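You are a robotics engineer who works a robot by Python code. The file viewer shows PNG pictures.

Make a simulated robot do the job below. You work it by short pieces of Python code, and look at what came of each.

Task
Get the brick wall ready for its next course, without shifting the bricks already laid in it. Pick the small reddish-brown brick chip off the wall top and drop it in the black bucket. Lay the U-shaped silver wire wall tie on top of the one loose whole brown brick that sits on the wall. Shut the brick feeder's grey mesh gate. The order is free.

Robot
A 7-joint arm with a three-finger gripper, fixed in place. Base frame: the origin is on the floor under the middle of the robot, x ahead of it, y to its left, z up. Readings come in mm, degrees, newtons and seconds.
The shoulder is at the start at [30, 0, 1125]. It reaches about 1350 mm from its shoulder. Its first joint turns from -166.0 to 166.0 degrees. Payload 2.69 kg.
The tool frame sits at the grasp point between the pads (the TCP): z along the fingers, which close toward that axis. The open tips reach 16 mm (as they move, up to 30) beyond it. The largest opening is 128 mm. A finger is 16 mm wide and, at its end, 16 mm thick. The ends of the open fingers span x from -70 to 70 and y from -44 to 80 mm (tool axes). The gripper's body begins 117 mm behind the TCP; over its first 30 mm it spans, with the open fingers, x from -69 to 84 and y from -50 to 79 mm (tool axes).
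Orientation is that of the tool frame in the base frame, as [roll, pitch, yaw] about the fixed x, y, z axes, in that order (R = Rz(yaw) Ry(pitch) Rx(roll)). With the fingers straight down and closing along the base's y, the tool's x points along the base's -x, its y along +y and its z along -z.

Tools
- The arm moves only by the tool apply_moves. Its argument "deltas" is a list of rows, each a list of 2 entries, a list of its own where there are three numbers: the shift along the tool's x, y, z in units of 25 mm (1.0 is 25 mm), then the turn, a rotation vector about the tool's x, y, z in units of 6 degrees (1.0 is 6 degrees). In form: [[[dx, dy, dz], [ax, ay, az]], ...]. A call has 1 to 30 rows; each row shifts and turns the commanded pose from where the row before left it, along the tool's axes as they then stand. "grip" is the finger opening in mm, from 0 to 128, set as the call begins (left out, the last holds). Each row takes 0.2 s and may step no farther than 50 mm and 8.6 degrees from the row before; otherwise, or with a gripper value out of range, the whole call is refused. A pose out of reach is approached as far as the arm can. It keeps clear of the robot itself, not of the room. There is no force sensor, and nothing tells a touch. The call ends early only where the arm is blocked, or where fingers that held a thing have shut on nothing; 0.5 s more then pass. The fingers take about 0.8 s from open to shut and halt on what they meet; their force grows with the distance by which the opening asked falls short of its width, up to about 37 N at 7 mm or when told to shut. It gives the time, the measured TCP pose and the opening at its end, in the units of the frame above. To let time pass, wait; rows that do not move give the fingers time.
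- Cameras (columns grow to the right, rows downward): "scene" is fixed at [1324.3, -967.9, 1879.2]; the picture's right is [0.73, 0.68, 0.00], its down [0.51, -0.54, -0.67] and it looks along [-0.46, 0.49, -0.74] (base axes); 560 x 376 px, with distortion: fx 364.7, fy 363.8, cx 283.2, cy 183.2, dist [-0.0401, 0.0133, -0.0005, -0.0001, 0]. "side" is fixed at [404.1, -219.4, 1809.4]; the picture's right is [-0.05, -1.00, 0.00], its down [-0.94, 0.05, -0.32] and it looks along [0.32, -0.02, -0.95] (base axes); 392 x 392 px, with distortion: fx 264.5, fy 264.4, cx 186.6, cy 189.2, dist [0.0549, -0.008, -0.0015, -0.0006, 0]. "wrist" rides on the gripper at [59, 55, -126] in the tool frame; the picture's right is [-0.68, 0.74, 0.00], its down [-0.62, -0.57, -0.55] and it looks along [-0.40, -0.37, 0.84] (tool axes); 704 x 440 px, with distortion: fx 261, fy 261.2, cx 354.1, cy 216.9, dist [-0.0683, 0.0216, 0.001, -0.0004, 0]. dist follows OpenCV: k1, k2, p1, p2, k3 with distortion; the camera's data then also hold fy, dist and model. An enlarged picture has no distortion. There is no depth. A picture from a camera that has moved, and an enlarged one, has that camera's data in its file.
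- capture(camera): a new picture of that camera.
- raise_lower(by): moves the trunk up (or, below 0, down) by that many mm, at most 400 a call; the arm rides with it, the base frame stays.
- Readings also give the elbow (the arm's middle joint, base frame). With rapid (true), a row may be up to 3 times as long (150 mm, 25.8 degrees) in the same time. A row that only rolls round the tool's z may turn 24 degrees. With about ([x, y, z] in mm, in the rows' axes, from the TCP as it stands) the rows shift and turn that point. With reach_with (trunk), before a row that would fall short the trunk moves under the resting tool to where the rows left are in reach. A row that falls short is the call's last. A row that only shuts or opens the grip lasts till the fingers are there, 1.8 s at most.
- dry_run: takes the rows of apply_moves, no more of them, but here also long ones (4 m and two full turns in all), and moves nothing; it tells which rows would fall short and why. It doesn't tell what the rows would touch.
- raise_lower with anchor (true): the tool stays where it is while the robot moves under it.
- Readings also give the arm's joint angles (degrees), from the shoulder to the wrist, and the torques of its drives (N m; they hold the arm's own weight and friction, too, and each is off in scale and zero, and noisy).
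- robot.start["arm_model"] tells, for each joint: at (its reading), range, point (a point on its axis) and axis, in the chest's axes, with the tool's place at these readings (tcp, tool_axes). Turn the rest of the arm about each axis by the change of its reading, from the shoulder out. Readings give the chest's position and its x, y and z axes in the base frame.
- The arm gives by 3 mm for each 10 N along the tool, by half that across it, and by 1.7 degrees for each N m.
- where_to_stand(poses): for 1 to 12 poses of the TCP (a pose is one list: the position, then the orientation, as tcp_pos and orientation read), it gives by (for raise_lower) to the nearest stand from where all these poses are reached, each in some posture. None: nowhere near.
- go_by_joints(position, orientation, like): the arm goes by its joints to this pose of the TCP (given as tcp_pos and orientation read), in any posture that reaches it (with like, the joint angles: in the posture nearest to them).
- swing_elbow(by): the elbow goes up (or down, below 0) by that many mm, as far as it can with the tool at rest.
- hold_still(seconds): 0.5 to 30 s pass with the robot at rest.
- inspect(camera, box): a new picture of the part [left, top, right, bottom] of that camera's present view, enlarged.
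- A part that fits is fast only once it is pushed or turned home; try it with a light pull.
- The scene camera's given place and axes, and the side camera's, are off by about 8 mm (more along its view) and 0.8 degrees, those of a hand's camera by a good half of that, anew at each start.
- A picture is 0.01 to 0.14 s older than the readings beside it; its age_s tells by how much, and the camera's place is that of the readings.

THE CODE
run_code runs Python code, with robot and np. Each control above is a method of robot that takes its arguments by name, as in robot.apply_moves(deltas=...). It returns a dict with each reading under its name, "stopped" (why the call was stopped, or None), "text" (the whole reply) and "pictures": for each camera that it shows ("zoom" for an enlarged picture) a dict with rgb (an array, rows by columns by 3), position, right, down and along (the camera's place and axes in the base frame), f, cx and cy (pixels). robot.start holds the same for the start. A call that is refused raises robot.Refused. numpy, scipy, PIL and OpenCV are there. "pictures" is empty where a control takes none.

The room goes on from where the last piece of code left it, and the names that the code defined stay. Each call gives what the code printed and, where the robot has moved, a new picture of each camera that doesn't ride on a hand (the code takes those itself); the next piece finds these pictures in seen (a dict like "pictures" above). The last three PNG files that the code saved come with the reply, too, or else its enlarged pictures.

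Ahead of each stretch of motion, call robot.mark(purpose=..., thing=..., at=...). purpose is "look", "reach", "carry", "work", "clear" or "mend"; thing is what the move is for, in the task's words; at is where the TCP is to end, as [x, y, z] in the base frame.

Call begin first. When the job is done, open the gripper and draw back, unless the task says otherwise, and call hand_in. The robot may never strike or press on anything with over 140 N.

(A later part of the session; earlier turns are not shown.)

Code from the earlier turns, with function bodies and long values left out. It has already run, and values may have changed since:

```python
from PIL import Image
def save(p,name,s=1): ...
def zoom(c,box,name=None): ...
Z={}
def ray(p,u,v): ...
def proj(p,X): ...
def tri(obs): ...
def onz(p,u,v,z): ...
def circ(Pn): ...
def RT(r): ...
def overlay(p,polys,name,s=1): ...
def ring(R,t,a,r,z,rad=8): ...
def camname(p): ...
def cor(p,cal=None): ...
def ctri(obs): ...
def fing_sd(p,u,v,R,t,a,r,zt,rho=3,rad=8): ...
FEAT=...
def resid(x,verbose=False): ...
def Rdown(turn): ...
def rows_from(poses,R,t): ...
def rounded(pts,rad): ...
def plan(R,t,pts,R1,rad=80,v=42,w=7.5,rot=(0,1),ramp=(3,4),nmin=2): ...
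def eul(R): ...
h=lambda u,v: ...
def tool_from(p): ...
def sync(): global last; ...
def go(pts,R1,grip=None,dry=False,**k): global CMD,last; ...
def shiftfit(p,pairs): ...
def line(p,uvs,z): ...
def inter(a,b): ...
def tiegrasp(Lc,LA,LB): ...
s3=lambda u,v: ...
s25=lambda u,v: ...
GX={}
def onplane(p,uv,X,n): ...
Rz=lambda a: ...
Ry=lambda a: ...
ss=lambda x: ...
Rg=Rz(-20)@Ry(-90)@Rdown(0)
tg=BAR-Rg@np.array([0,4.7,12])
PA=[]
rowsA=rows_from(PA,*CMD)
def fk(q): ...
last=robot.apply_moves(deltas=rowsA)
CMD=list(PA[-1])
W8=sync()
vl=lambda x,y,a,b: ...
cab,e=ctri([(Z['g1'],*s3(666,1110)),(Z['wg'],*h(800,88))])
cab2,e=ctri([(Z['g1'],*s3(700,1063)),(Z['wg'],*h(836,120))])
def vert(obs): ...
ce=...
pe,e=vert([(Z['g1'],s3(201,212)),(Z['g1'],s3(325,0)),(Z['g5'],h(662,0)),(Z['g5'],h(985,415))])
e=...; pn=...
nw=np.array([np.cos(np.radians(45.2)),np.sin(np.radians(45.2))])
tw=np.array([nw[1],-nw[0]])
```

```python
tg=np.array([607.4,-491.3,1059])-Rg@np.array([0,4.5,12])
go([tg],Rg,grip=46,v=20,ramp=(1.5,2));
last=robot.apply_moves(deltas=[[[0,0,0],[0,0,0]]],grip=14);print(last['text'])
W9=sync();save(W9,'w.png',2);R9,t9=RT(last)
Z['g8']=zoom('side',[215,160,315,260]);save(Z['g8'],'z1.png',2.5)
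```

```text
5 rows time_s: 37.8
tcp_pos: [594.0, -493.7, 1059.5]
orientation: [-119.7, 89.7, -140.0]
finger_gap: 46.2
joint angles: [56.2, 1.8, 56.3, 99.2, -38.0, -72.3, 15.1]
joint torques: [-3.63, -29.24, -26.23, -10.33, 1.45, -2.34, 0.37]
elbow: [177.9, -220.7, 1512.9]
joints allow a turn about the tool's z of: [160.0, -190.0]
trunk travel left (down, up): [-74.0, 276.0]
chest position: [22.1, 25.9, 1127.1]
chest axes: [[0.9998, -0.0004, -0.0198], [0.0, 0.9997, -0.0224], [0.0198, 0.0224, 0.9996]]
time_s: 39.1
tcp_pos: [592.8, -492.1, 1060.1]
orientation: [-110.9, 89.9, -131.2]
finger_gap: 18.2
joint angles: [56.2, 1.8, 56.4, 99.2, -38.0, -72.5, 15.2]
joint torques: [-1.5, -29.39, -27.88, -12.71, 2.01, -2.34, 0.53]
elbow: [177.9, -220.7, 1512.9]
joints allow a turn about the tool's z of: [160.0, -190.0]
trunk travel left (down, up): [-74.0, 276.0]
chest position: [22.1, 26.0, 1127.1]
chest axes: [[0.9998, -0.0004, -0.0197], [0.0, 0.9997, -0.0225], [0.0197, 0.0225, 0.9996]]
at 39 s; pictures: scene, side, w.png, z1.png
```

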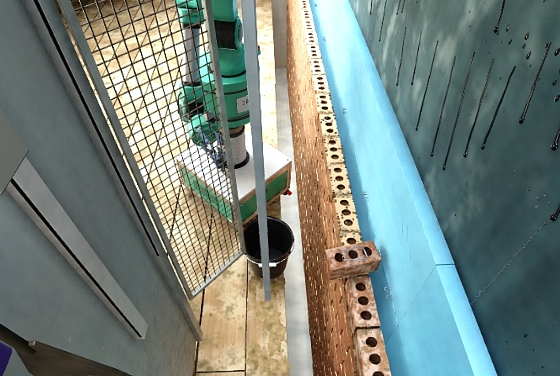

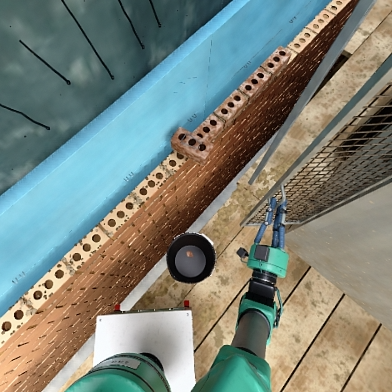

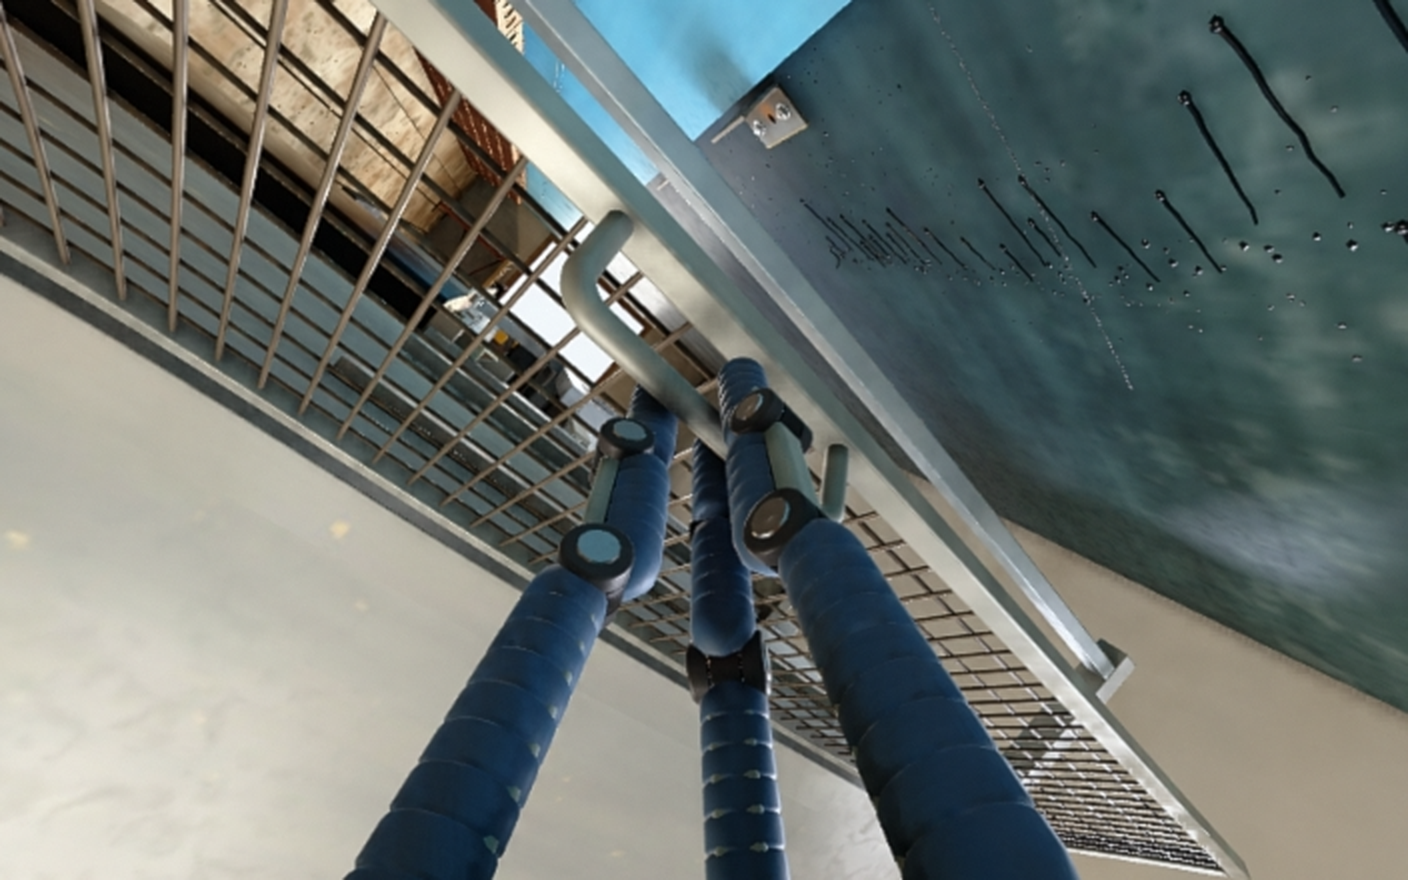

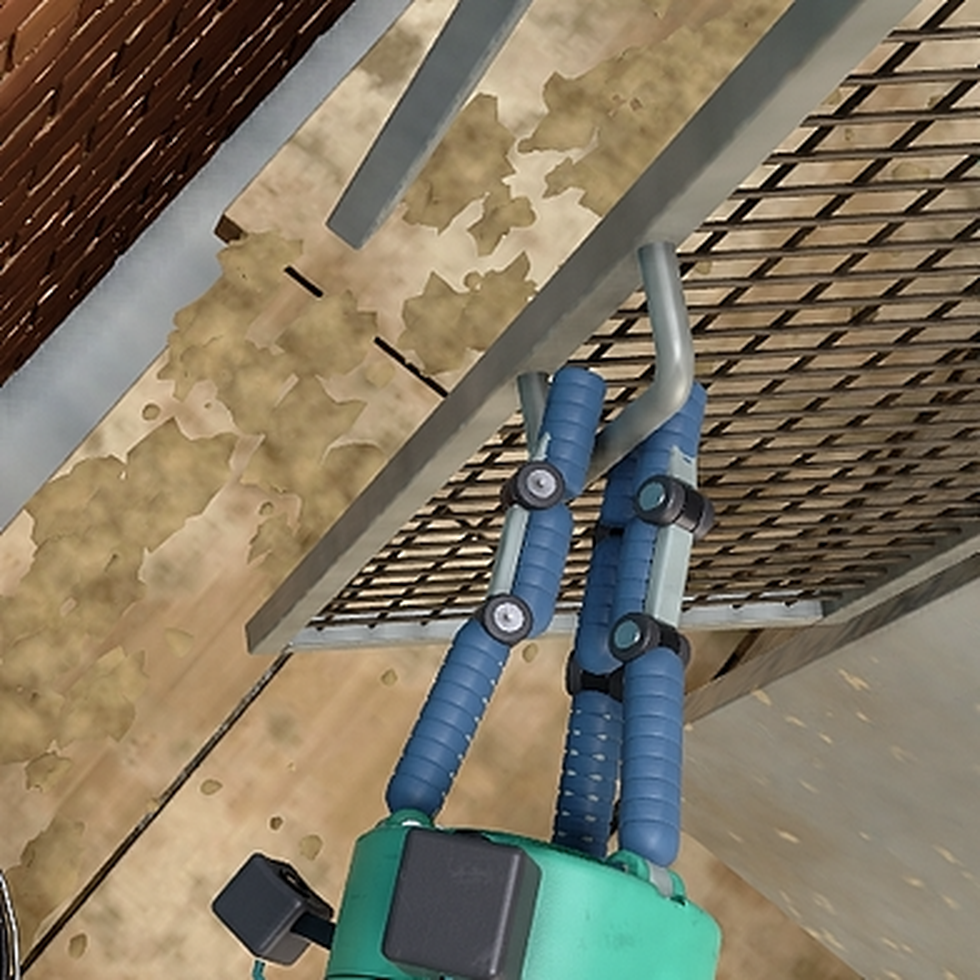

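```python
HINGE=np.array([645,-775.4,1059]);base=[CMD[0].copy(),CMD[1].copy()]
def gpose(a): return Rz(-a)@base[0],HINGE+Rz(-a)@(base[1]-HINGE)
def swing(a0,a1,n,ramp=(2,3)):
    global last,CMD
    k=np.arange(n)+.5;sp=np.minimum(1,np.minimum(k/ramp[0],(n-k)/ramp[1]));U=np.cumsum(sp)/sp.sum()
    ps=[gpose(a0+(a1-a0)*u) for u in U]
    last=robot.apply_moves(deltas=rows_from(ps,*CMD));print(last['text']);CMD=list(ps[-1]);print('cmd',CMD[1])
robot.mark(purpose='work',thing="brick feeder's mesh gate",at=gpose(45.3)[1].tolist())
swing(0,39,12)
W=sync();save(W,'w.png',2);print(last['tcp_pos'])
Z['g9']=zoom('side',[225,140,325,240]);save(Z['g9'],'z1.png',3)
Z['g10']=zoom('scene',[180,250,280,318]);save(Z['g10'],'z2.png',2.5)
```

```text
time_s: 42.0
tcp_pos: [783.2, -524.1, 1060.1]
orientation: [-130.6, 89.8, 170.0]
finger_gap: 18.2
joint angles: [27.6, 16.0, 49.5, 80.9, 36.8, -61.2, -18.0]
joint torques: [-2.79, -40.68, -32.27, -15.75, -0.2, -2.91, 0.4]
elbow: [337.6, -161.6, 1463.6]
joints allow a turn about the tool's z of: [200.0, -150.0]
trunk travel left (down, up): [-74.0, 276.0]
chest position: [22.1, 26.0, 1127.2]
chest axes: [[0.9998, -0.0004, -0.0198], [0.0, 0.9997, -0.0225], [0.0198, 0.0225, 0.9996]]
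cmd [ 784.5 -523.  1059. ]
[ 782.2 -525.1 1057.8]
at 42 s; pictures: scene, side, w.png, z1.png, z2.png
```

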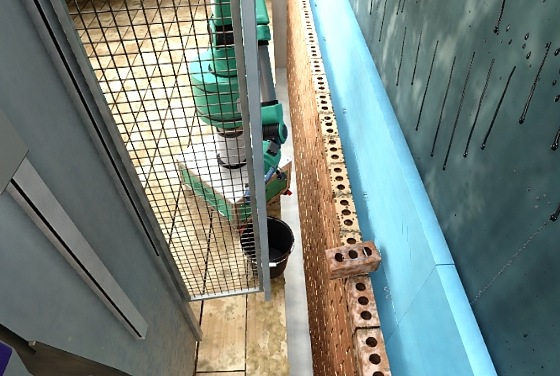

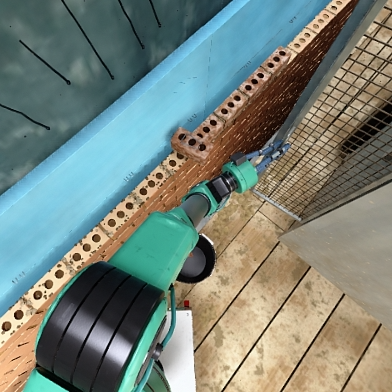

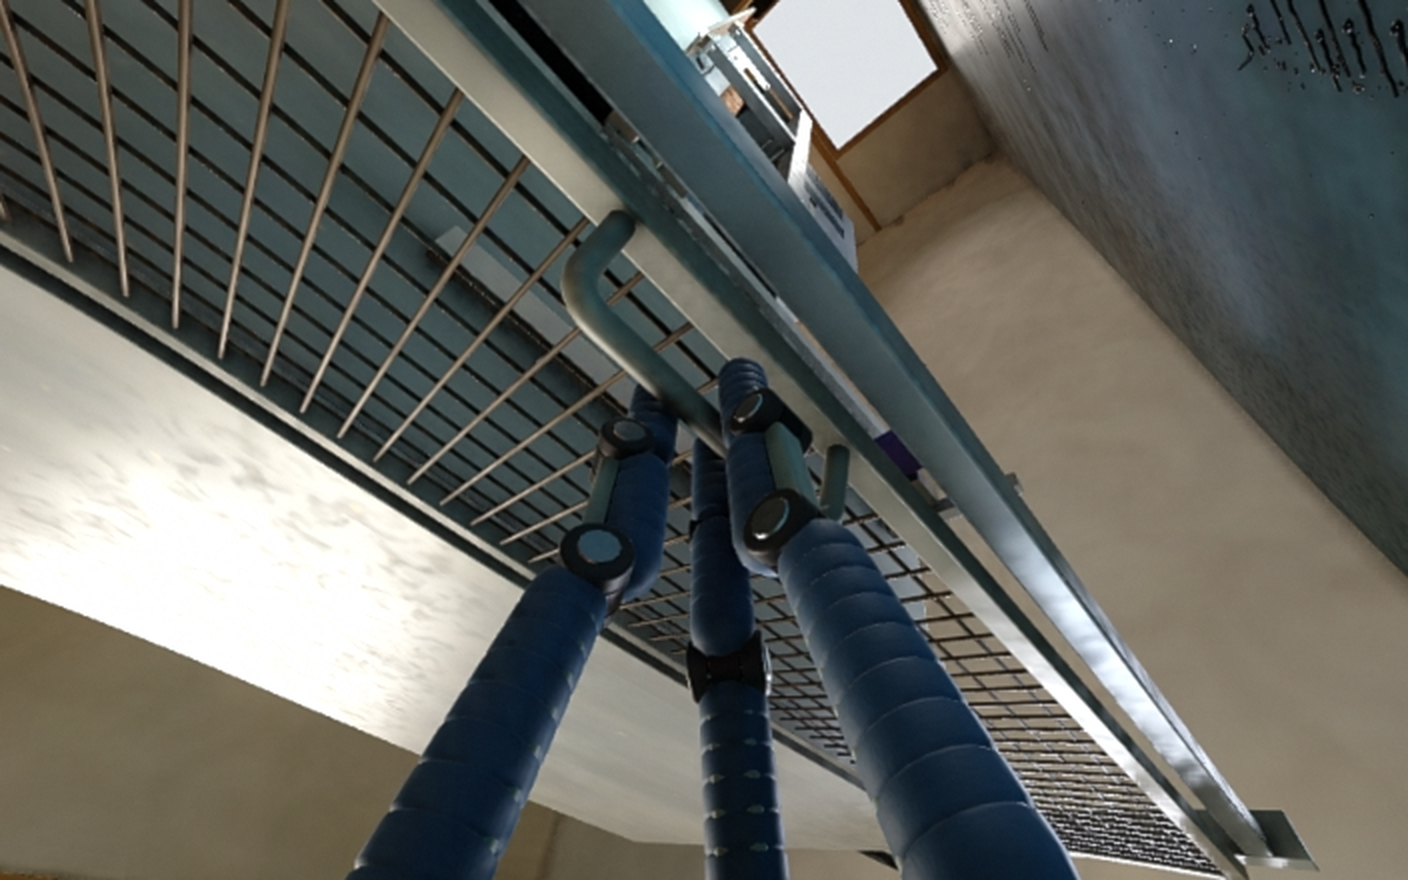

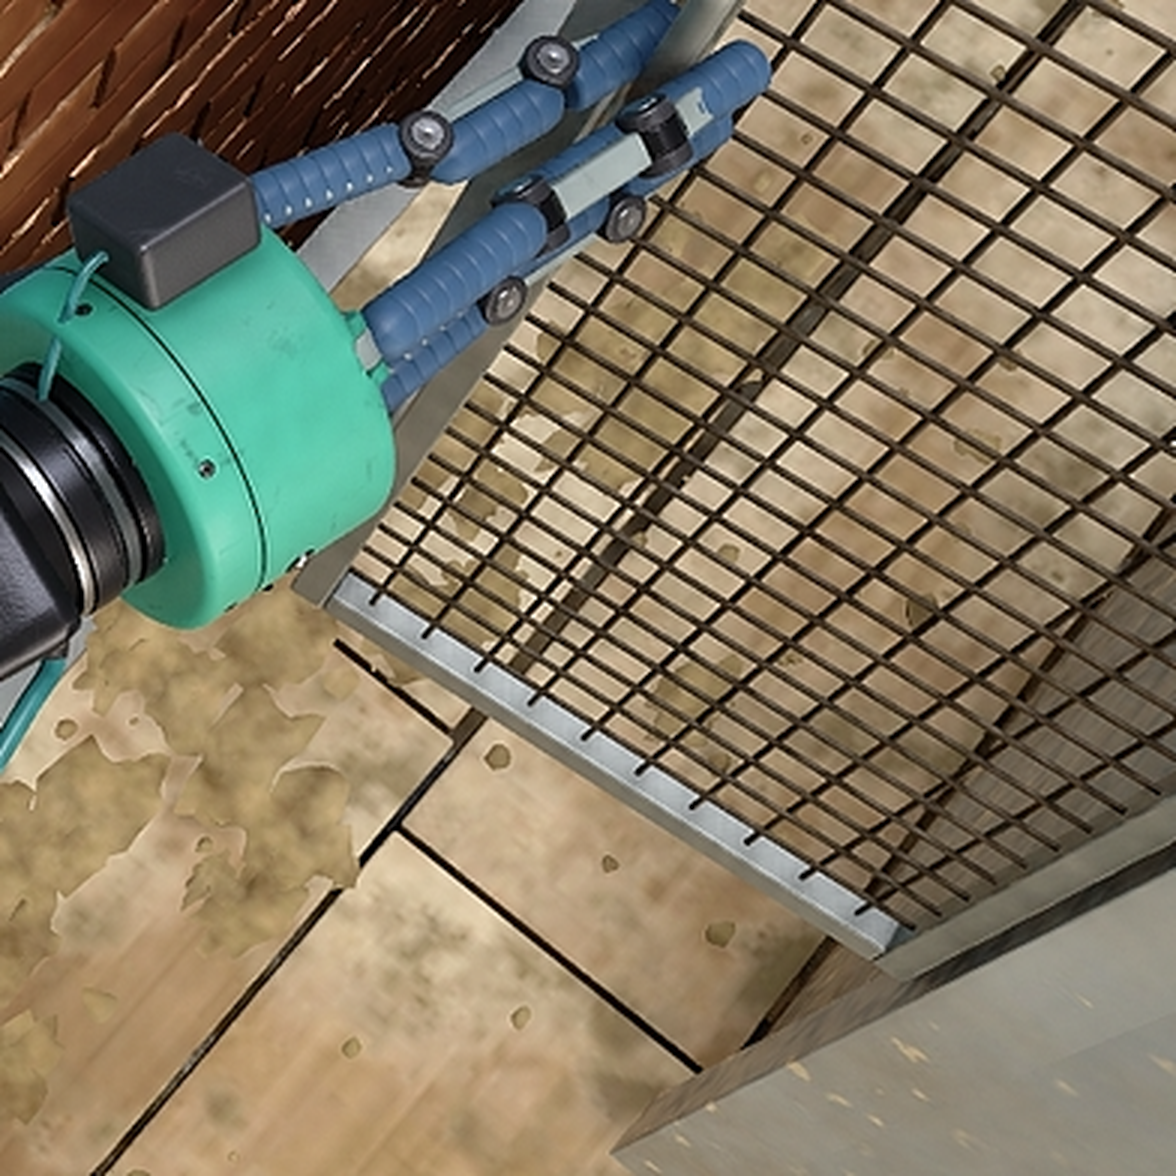

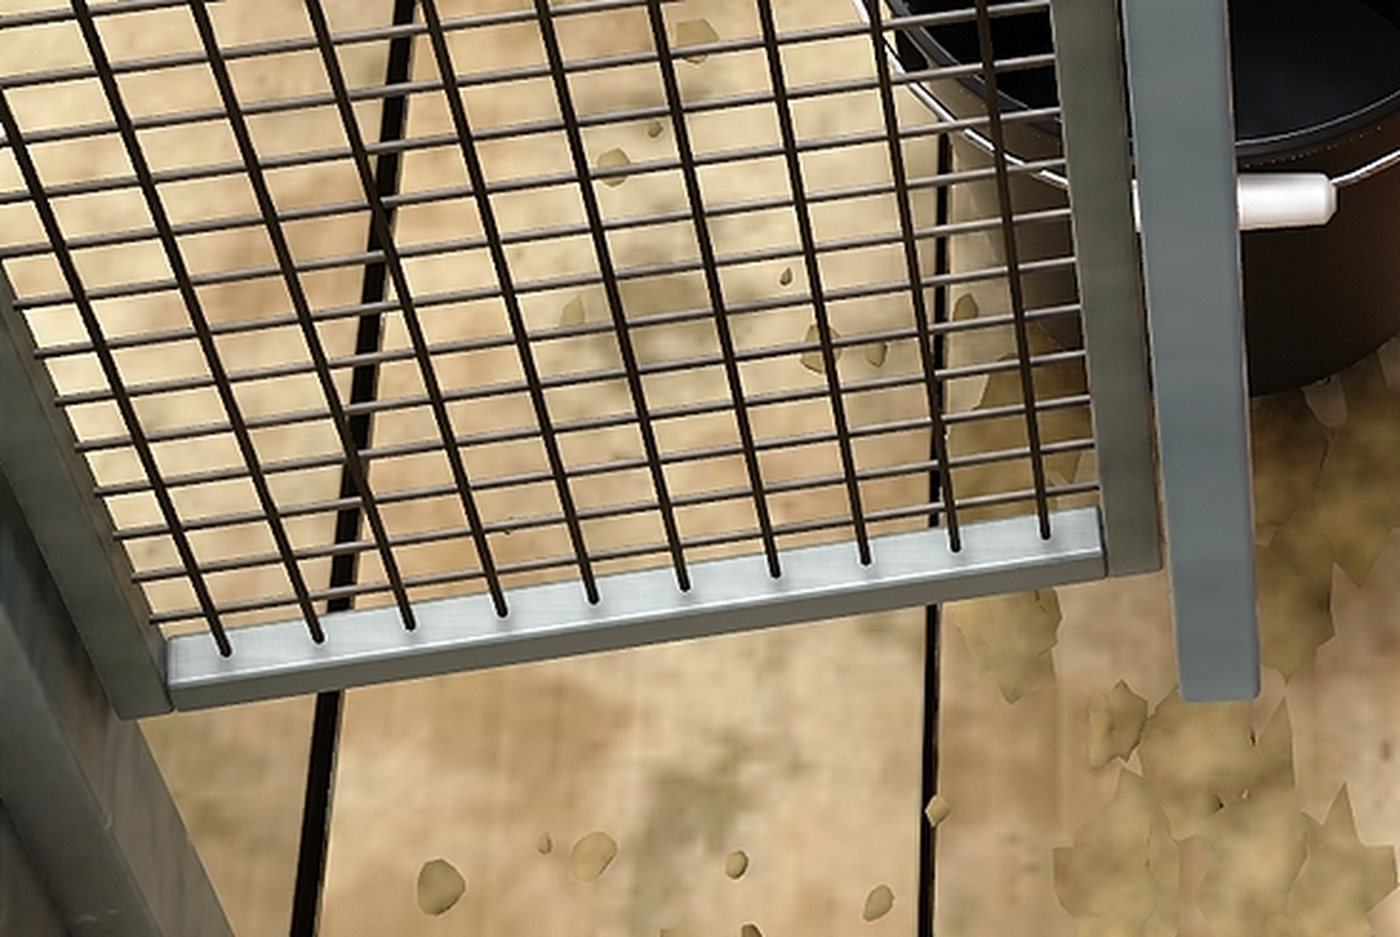

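```python
a,e1=ctri([(Z['g9'],*s3(373,602)),(Z['g10'],*s25(1045,537))]);b,e2=ctri([(Z['g9'],*s3(858,912)),(Z['g10'],*s25(225,654))])
print(a,b,e1,e2,np.degrees(np.arctan2(*(a-b)[[1,0]])))
def ang(p,u1,u2,z=564):
    A=onz(cor(p),*u1,z);B=onz(cor(p),*u2,z);return A,B,np.degrees(np.arctan2(*(A-B)[[1,0]]))
o=ang(Z['g2'],s25(827,190),s25(226,713));n_=ang(Z['g10'],s25(1045,537),s25(225,654));print(o,n_)
r=Rz(n_[2]-o[2])[:2,:2];print('hinge',np.linalg.solve(np.eye(2)-r,n_[1][:2]-r@o[1][:2]))
print('wall dir',np.degrees(np.arctan2(*(ctri(FEAT[3])[0]-ctri(FEAT[0])[0])[[1,0]])))
print('plank dir',ang(Z['g10'],s25(925,930),s25(943,140),0)[2])
```

```text
[ 815.6 -579.5  564.2] [ 673.5 -758.2  564.4] [0.1, 0.1] [0.0, 0.0] 51.52418476788441
(array([ 655.2, -515.1,  564. ]), array([ 655.5, -743.4,  564. ]), np.float64(90.07588283493905)) (array([ 815.6, -579.3,  564. ]), array([ 673.4, -758.1,  564. ]), np.float64(51.49933269227784))
hinge [ 643.4 -776.3]
wall dir -44.761369378642186
plank dir -44.6071706851839
at 42 s; pictures: none, as the robot has not moved
```

```python
HINGE=np.array([643.8,-776.2,1059])
swing(39,46.1,5,ramp=(1,3.5))
W=sync();save(W,'w.png',2);print(last['tcp_pos'])
Z['g11']=zoom('scene',[180,250,280,318]);save(Z['g11'],'z2.png',2.5)
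```

```text
time_s: 43.3
tcp_pos: [809.9, -541.4, 1059.2]
orientation: [-118.2, 89.7, 175.3]
finger_gap: 17.5
joint angles: [25.5, 22.0, 45.8, 75.0, 48.1, -62.1, -25.4]
joint torques: [-4.21, -43.07, -35.43, -19.66, -2.49, -0.77, 0.49]
elbow: [370.2, -157.8, 1446.1]
joints allow a turn about the tool's z of: [210.0, -140.0]
trunk travel left (down, up): [-74.0, 276.0]
chest position: [22.4, 25.7, 1126.4]
chest axes: [[0.9998, -0.0004, -0.0193], [0.0, 0.9997, -0.0229], [0.0193, 0.0229, 0.9996]]
cmd [ 814.9 -543.3 1059. ]
[ 810.1 -542.2 1059.5]
at 43 s; pictures: scene, side, w.png, z2.png
```

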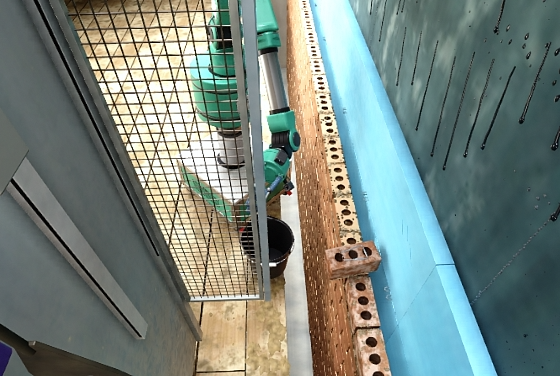

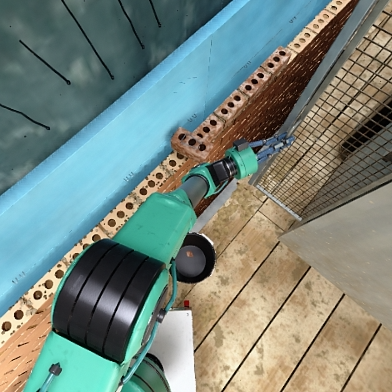

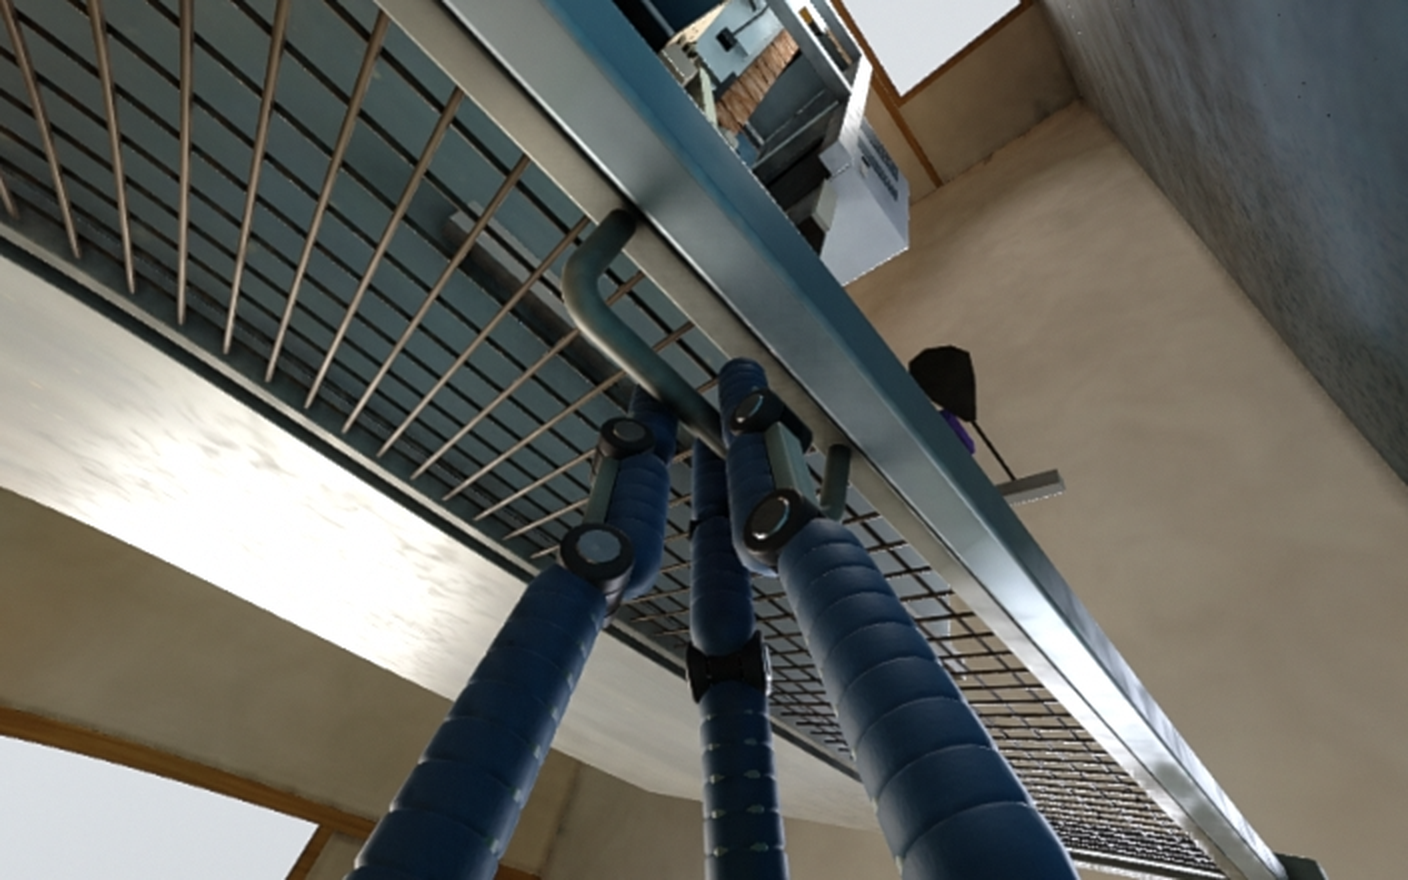

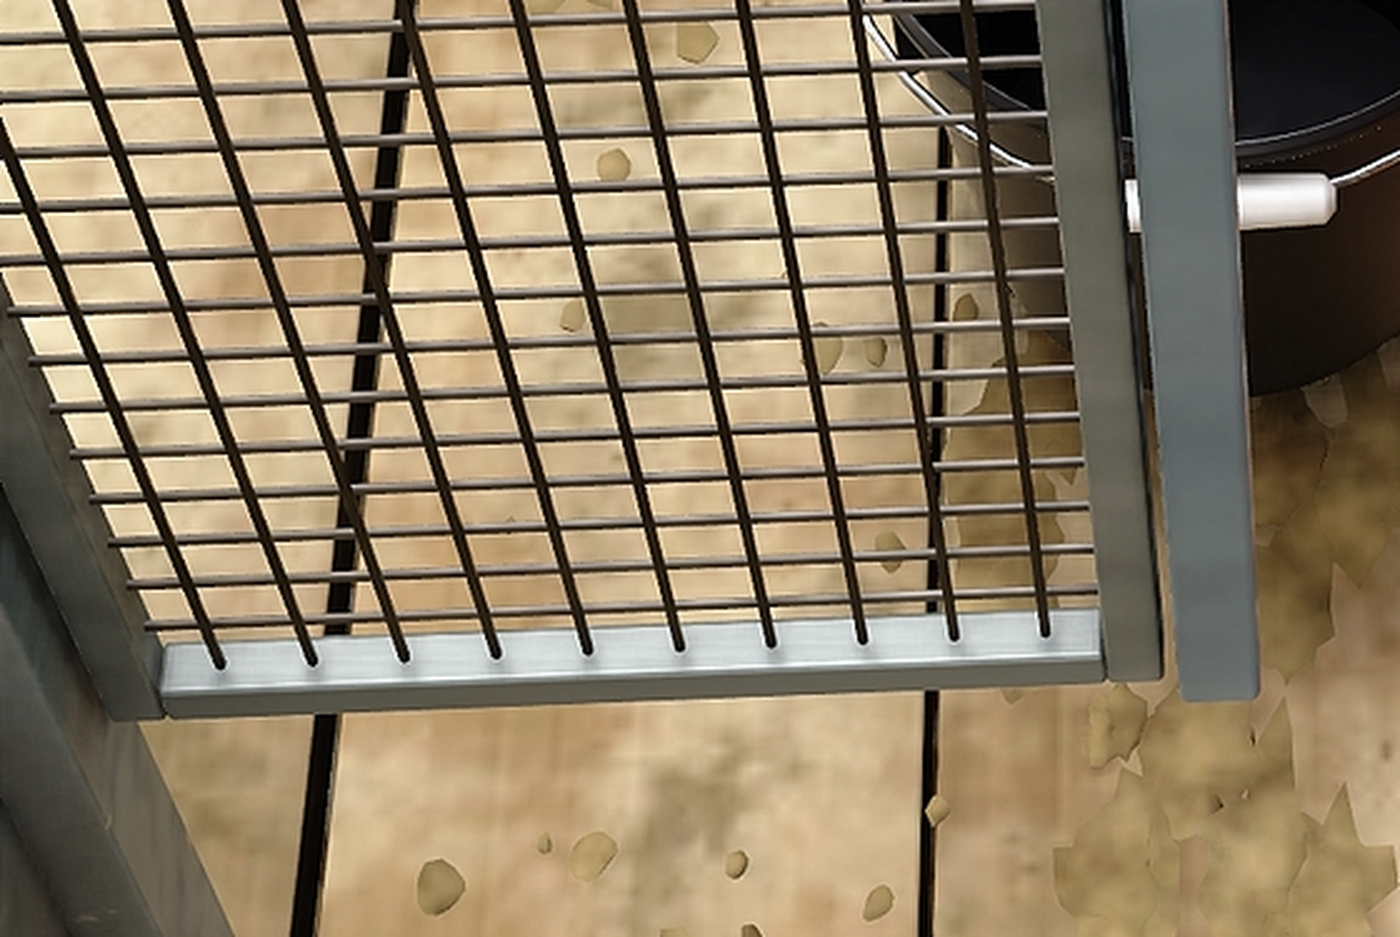

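```python
g=ang(Z['g11'],s25(1045,633),s25(219,666))[2];print('gate angle',g)
if g<46:
    R,t=CMD;back=t-R@np.array([0,0,150])
    robot.mark(purpose='clear',thing="brick feeder's mesh gate",at=back.tolist())
    last=robot.apply_moves(deltas=[[[0,0,0],[0,0,0]]],grip=46);print(last['text'])
    go([back],R,v=32,ramp=(3,3))
    W=sync();print(last['tcp_pos'])
    Z['g12']=zoom('scene',[180,250,280,318]);save(Z['g12'],'z1.png',2.5)
    Z['e1']=zoom('scene',[315,225,395,295]);Z['e2']=zoom('side',[160,110,225,175]);Z['e3']=zoom('side',[155,222,227,294])
    Image.fromarray(np.hstack([Z['sc2']['rgb'],Z['e1']['rgb']]).astype('uint8')).save('z2.png')
    Image.fromarray(np.hstack([Z['si2']['rgb'],Z['e2']['rgb'],Z['e3']['rgb']]).astype('uint8')).save('z3.png')
```

```text
gate angle 45.20365475330696
time_s: 44.0
tcp_pos: [813.8, -545.4, 1059.9]
orientation: [-98.7, 89.8, -164.9]
finger_gap: 46.6
joint angles: [25.6, 22.1, 45.7, 74.7, 47.6, -61.8, -25.3]
joint torques: [-1.95, -40.97, -30.85, -15.1, -0.06, -1.85, 0.41]
elbow: [366.8, -162.0, 1446.3]
joints allow a turn about the tool's z of: [210.0, -140.0]
trunk travel left (down, up): [-74.0, 276.0]
chest position: [22.8, 25.4, 1126.4]
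chest axes: [[0.9998, -0.0004, -0.0197], [0.0, 0.9997, -0.0226], [0.0198, 0.0226, 0.9995]]
8 rows time_s: 46.0
tcp_pos: [751.7, -407.2, 1060.5]
orientation: [-108.9, 89.8, -175.2]
finger_gap: 46.3
joint angles: [16.6, 11.5, 50.6, 87.8, 54.1, -70.2, -22.8]
joint torques: [-2.99, -34.32, -28.41, -12.8, 0.15, -2.24, 0.33]
elbow: [335.6, -90.4, 1489.2]
joints allow a turn about the tool's z of: [210.0, -150.0]
trunk travel left (down, up): [-74.0, 276.0]
chest position: [22.8, 25.3, 1126.4]
chest axes: [[0.9998, -0.0004, -0.0198], [0.0, 0.9997, -0.0226], [0.0198, 0.0226, 0.9996]]
[ 752.5 -407.5 1061.3]
at 46 s; pictures: scene, side, z1.png, z2.png, z3.png
```

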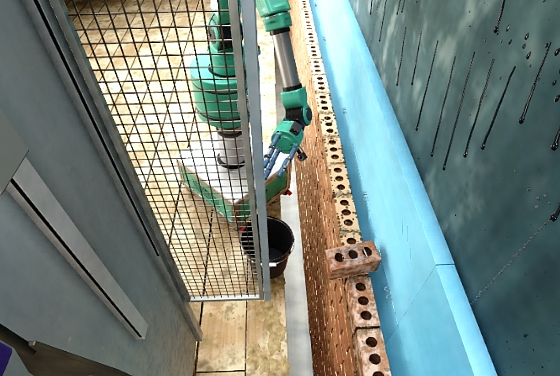

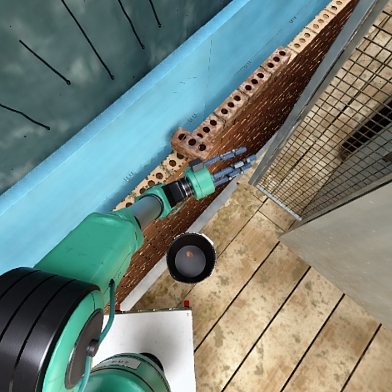

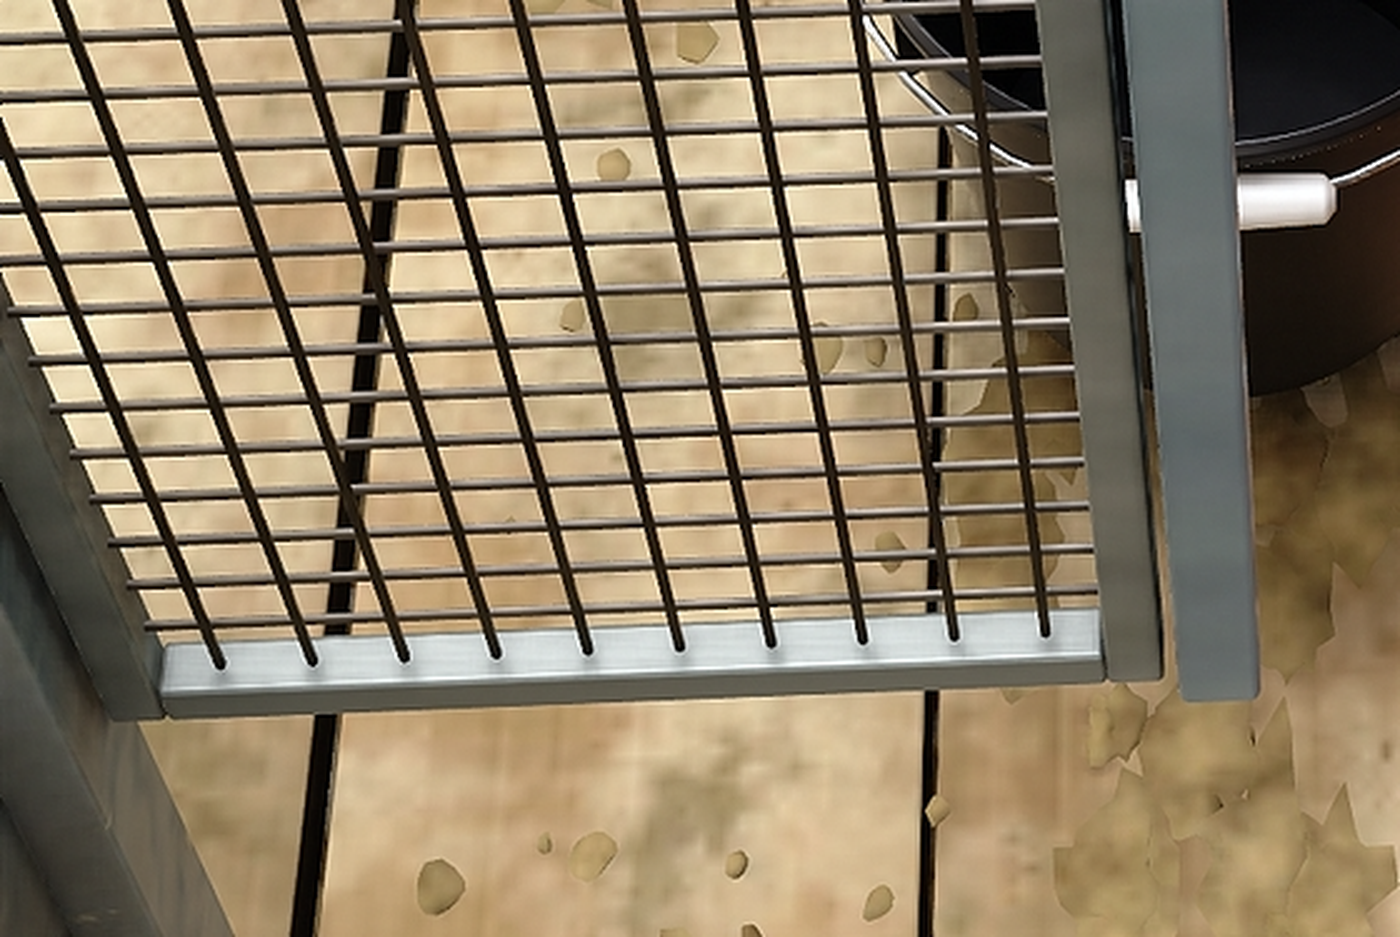

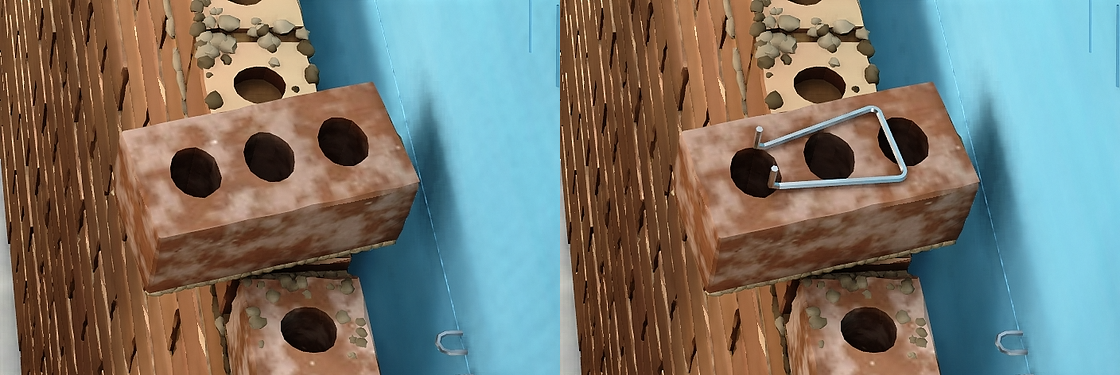

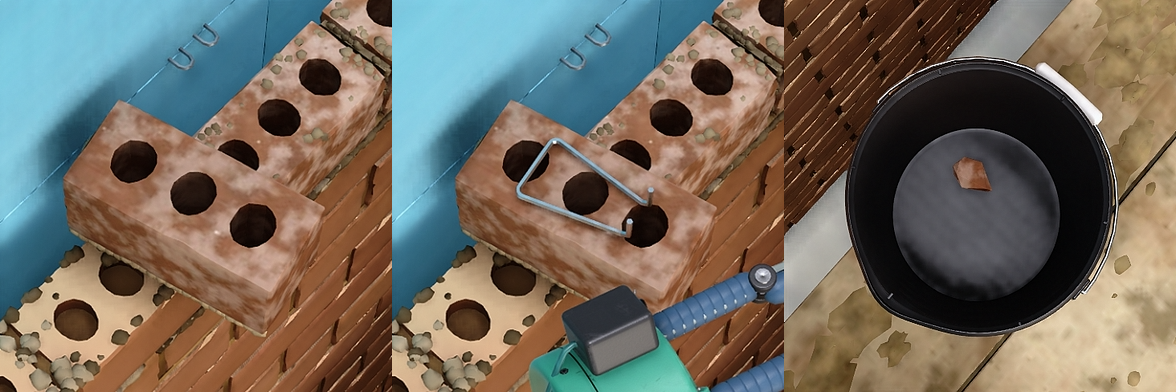

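Request:
hand_in()

```text
Handed in.
```

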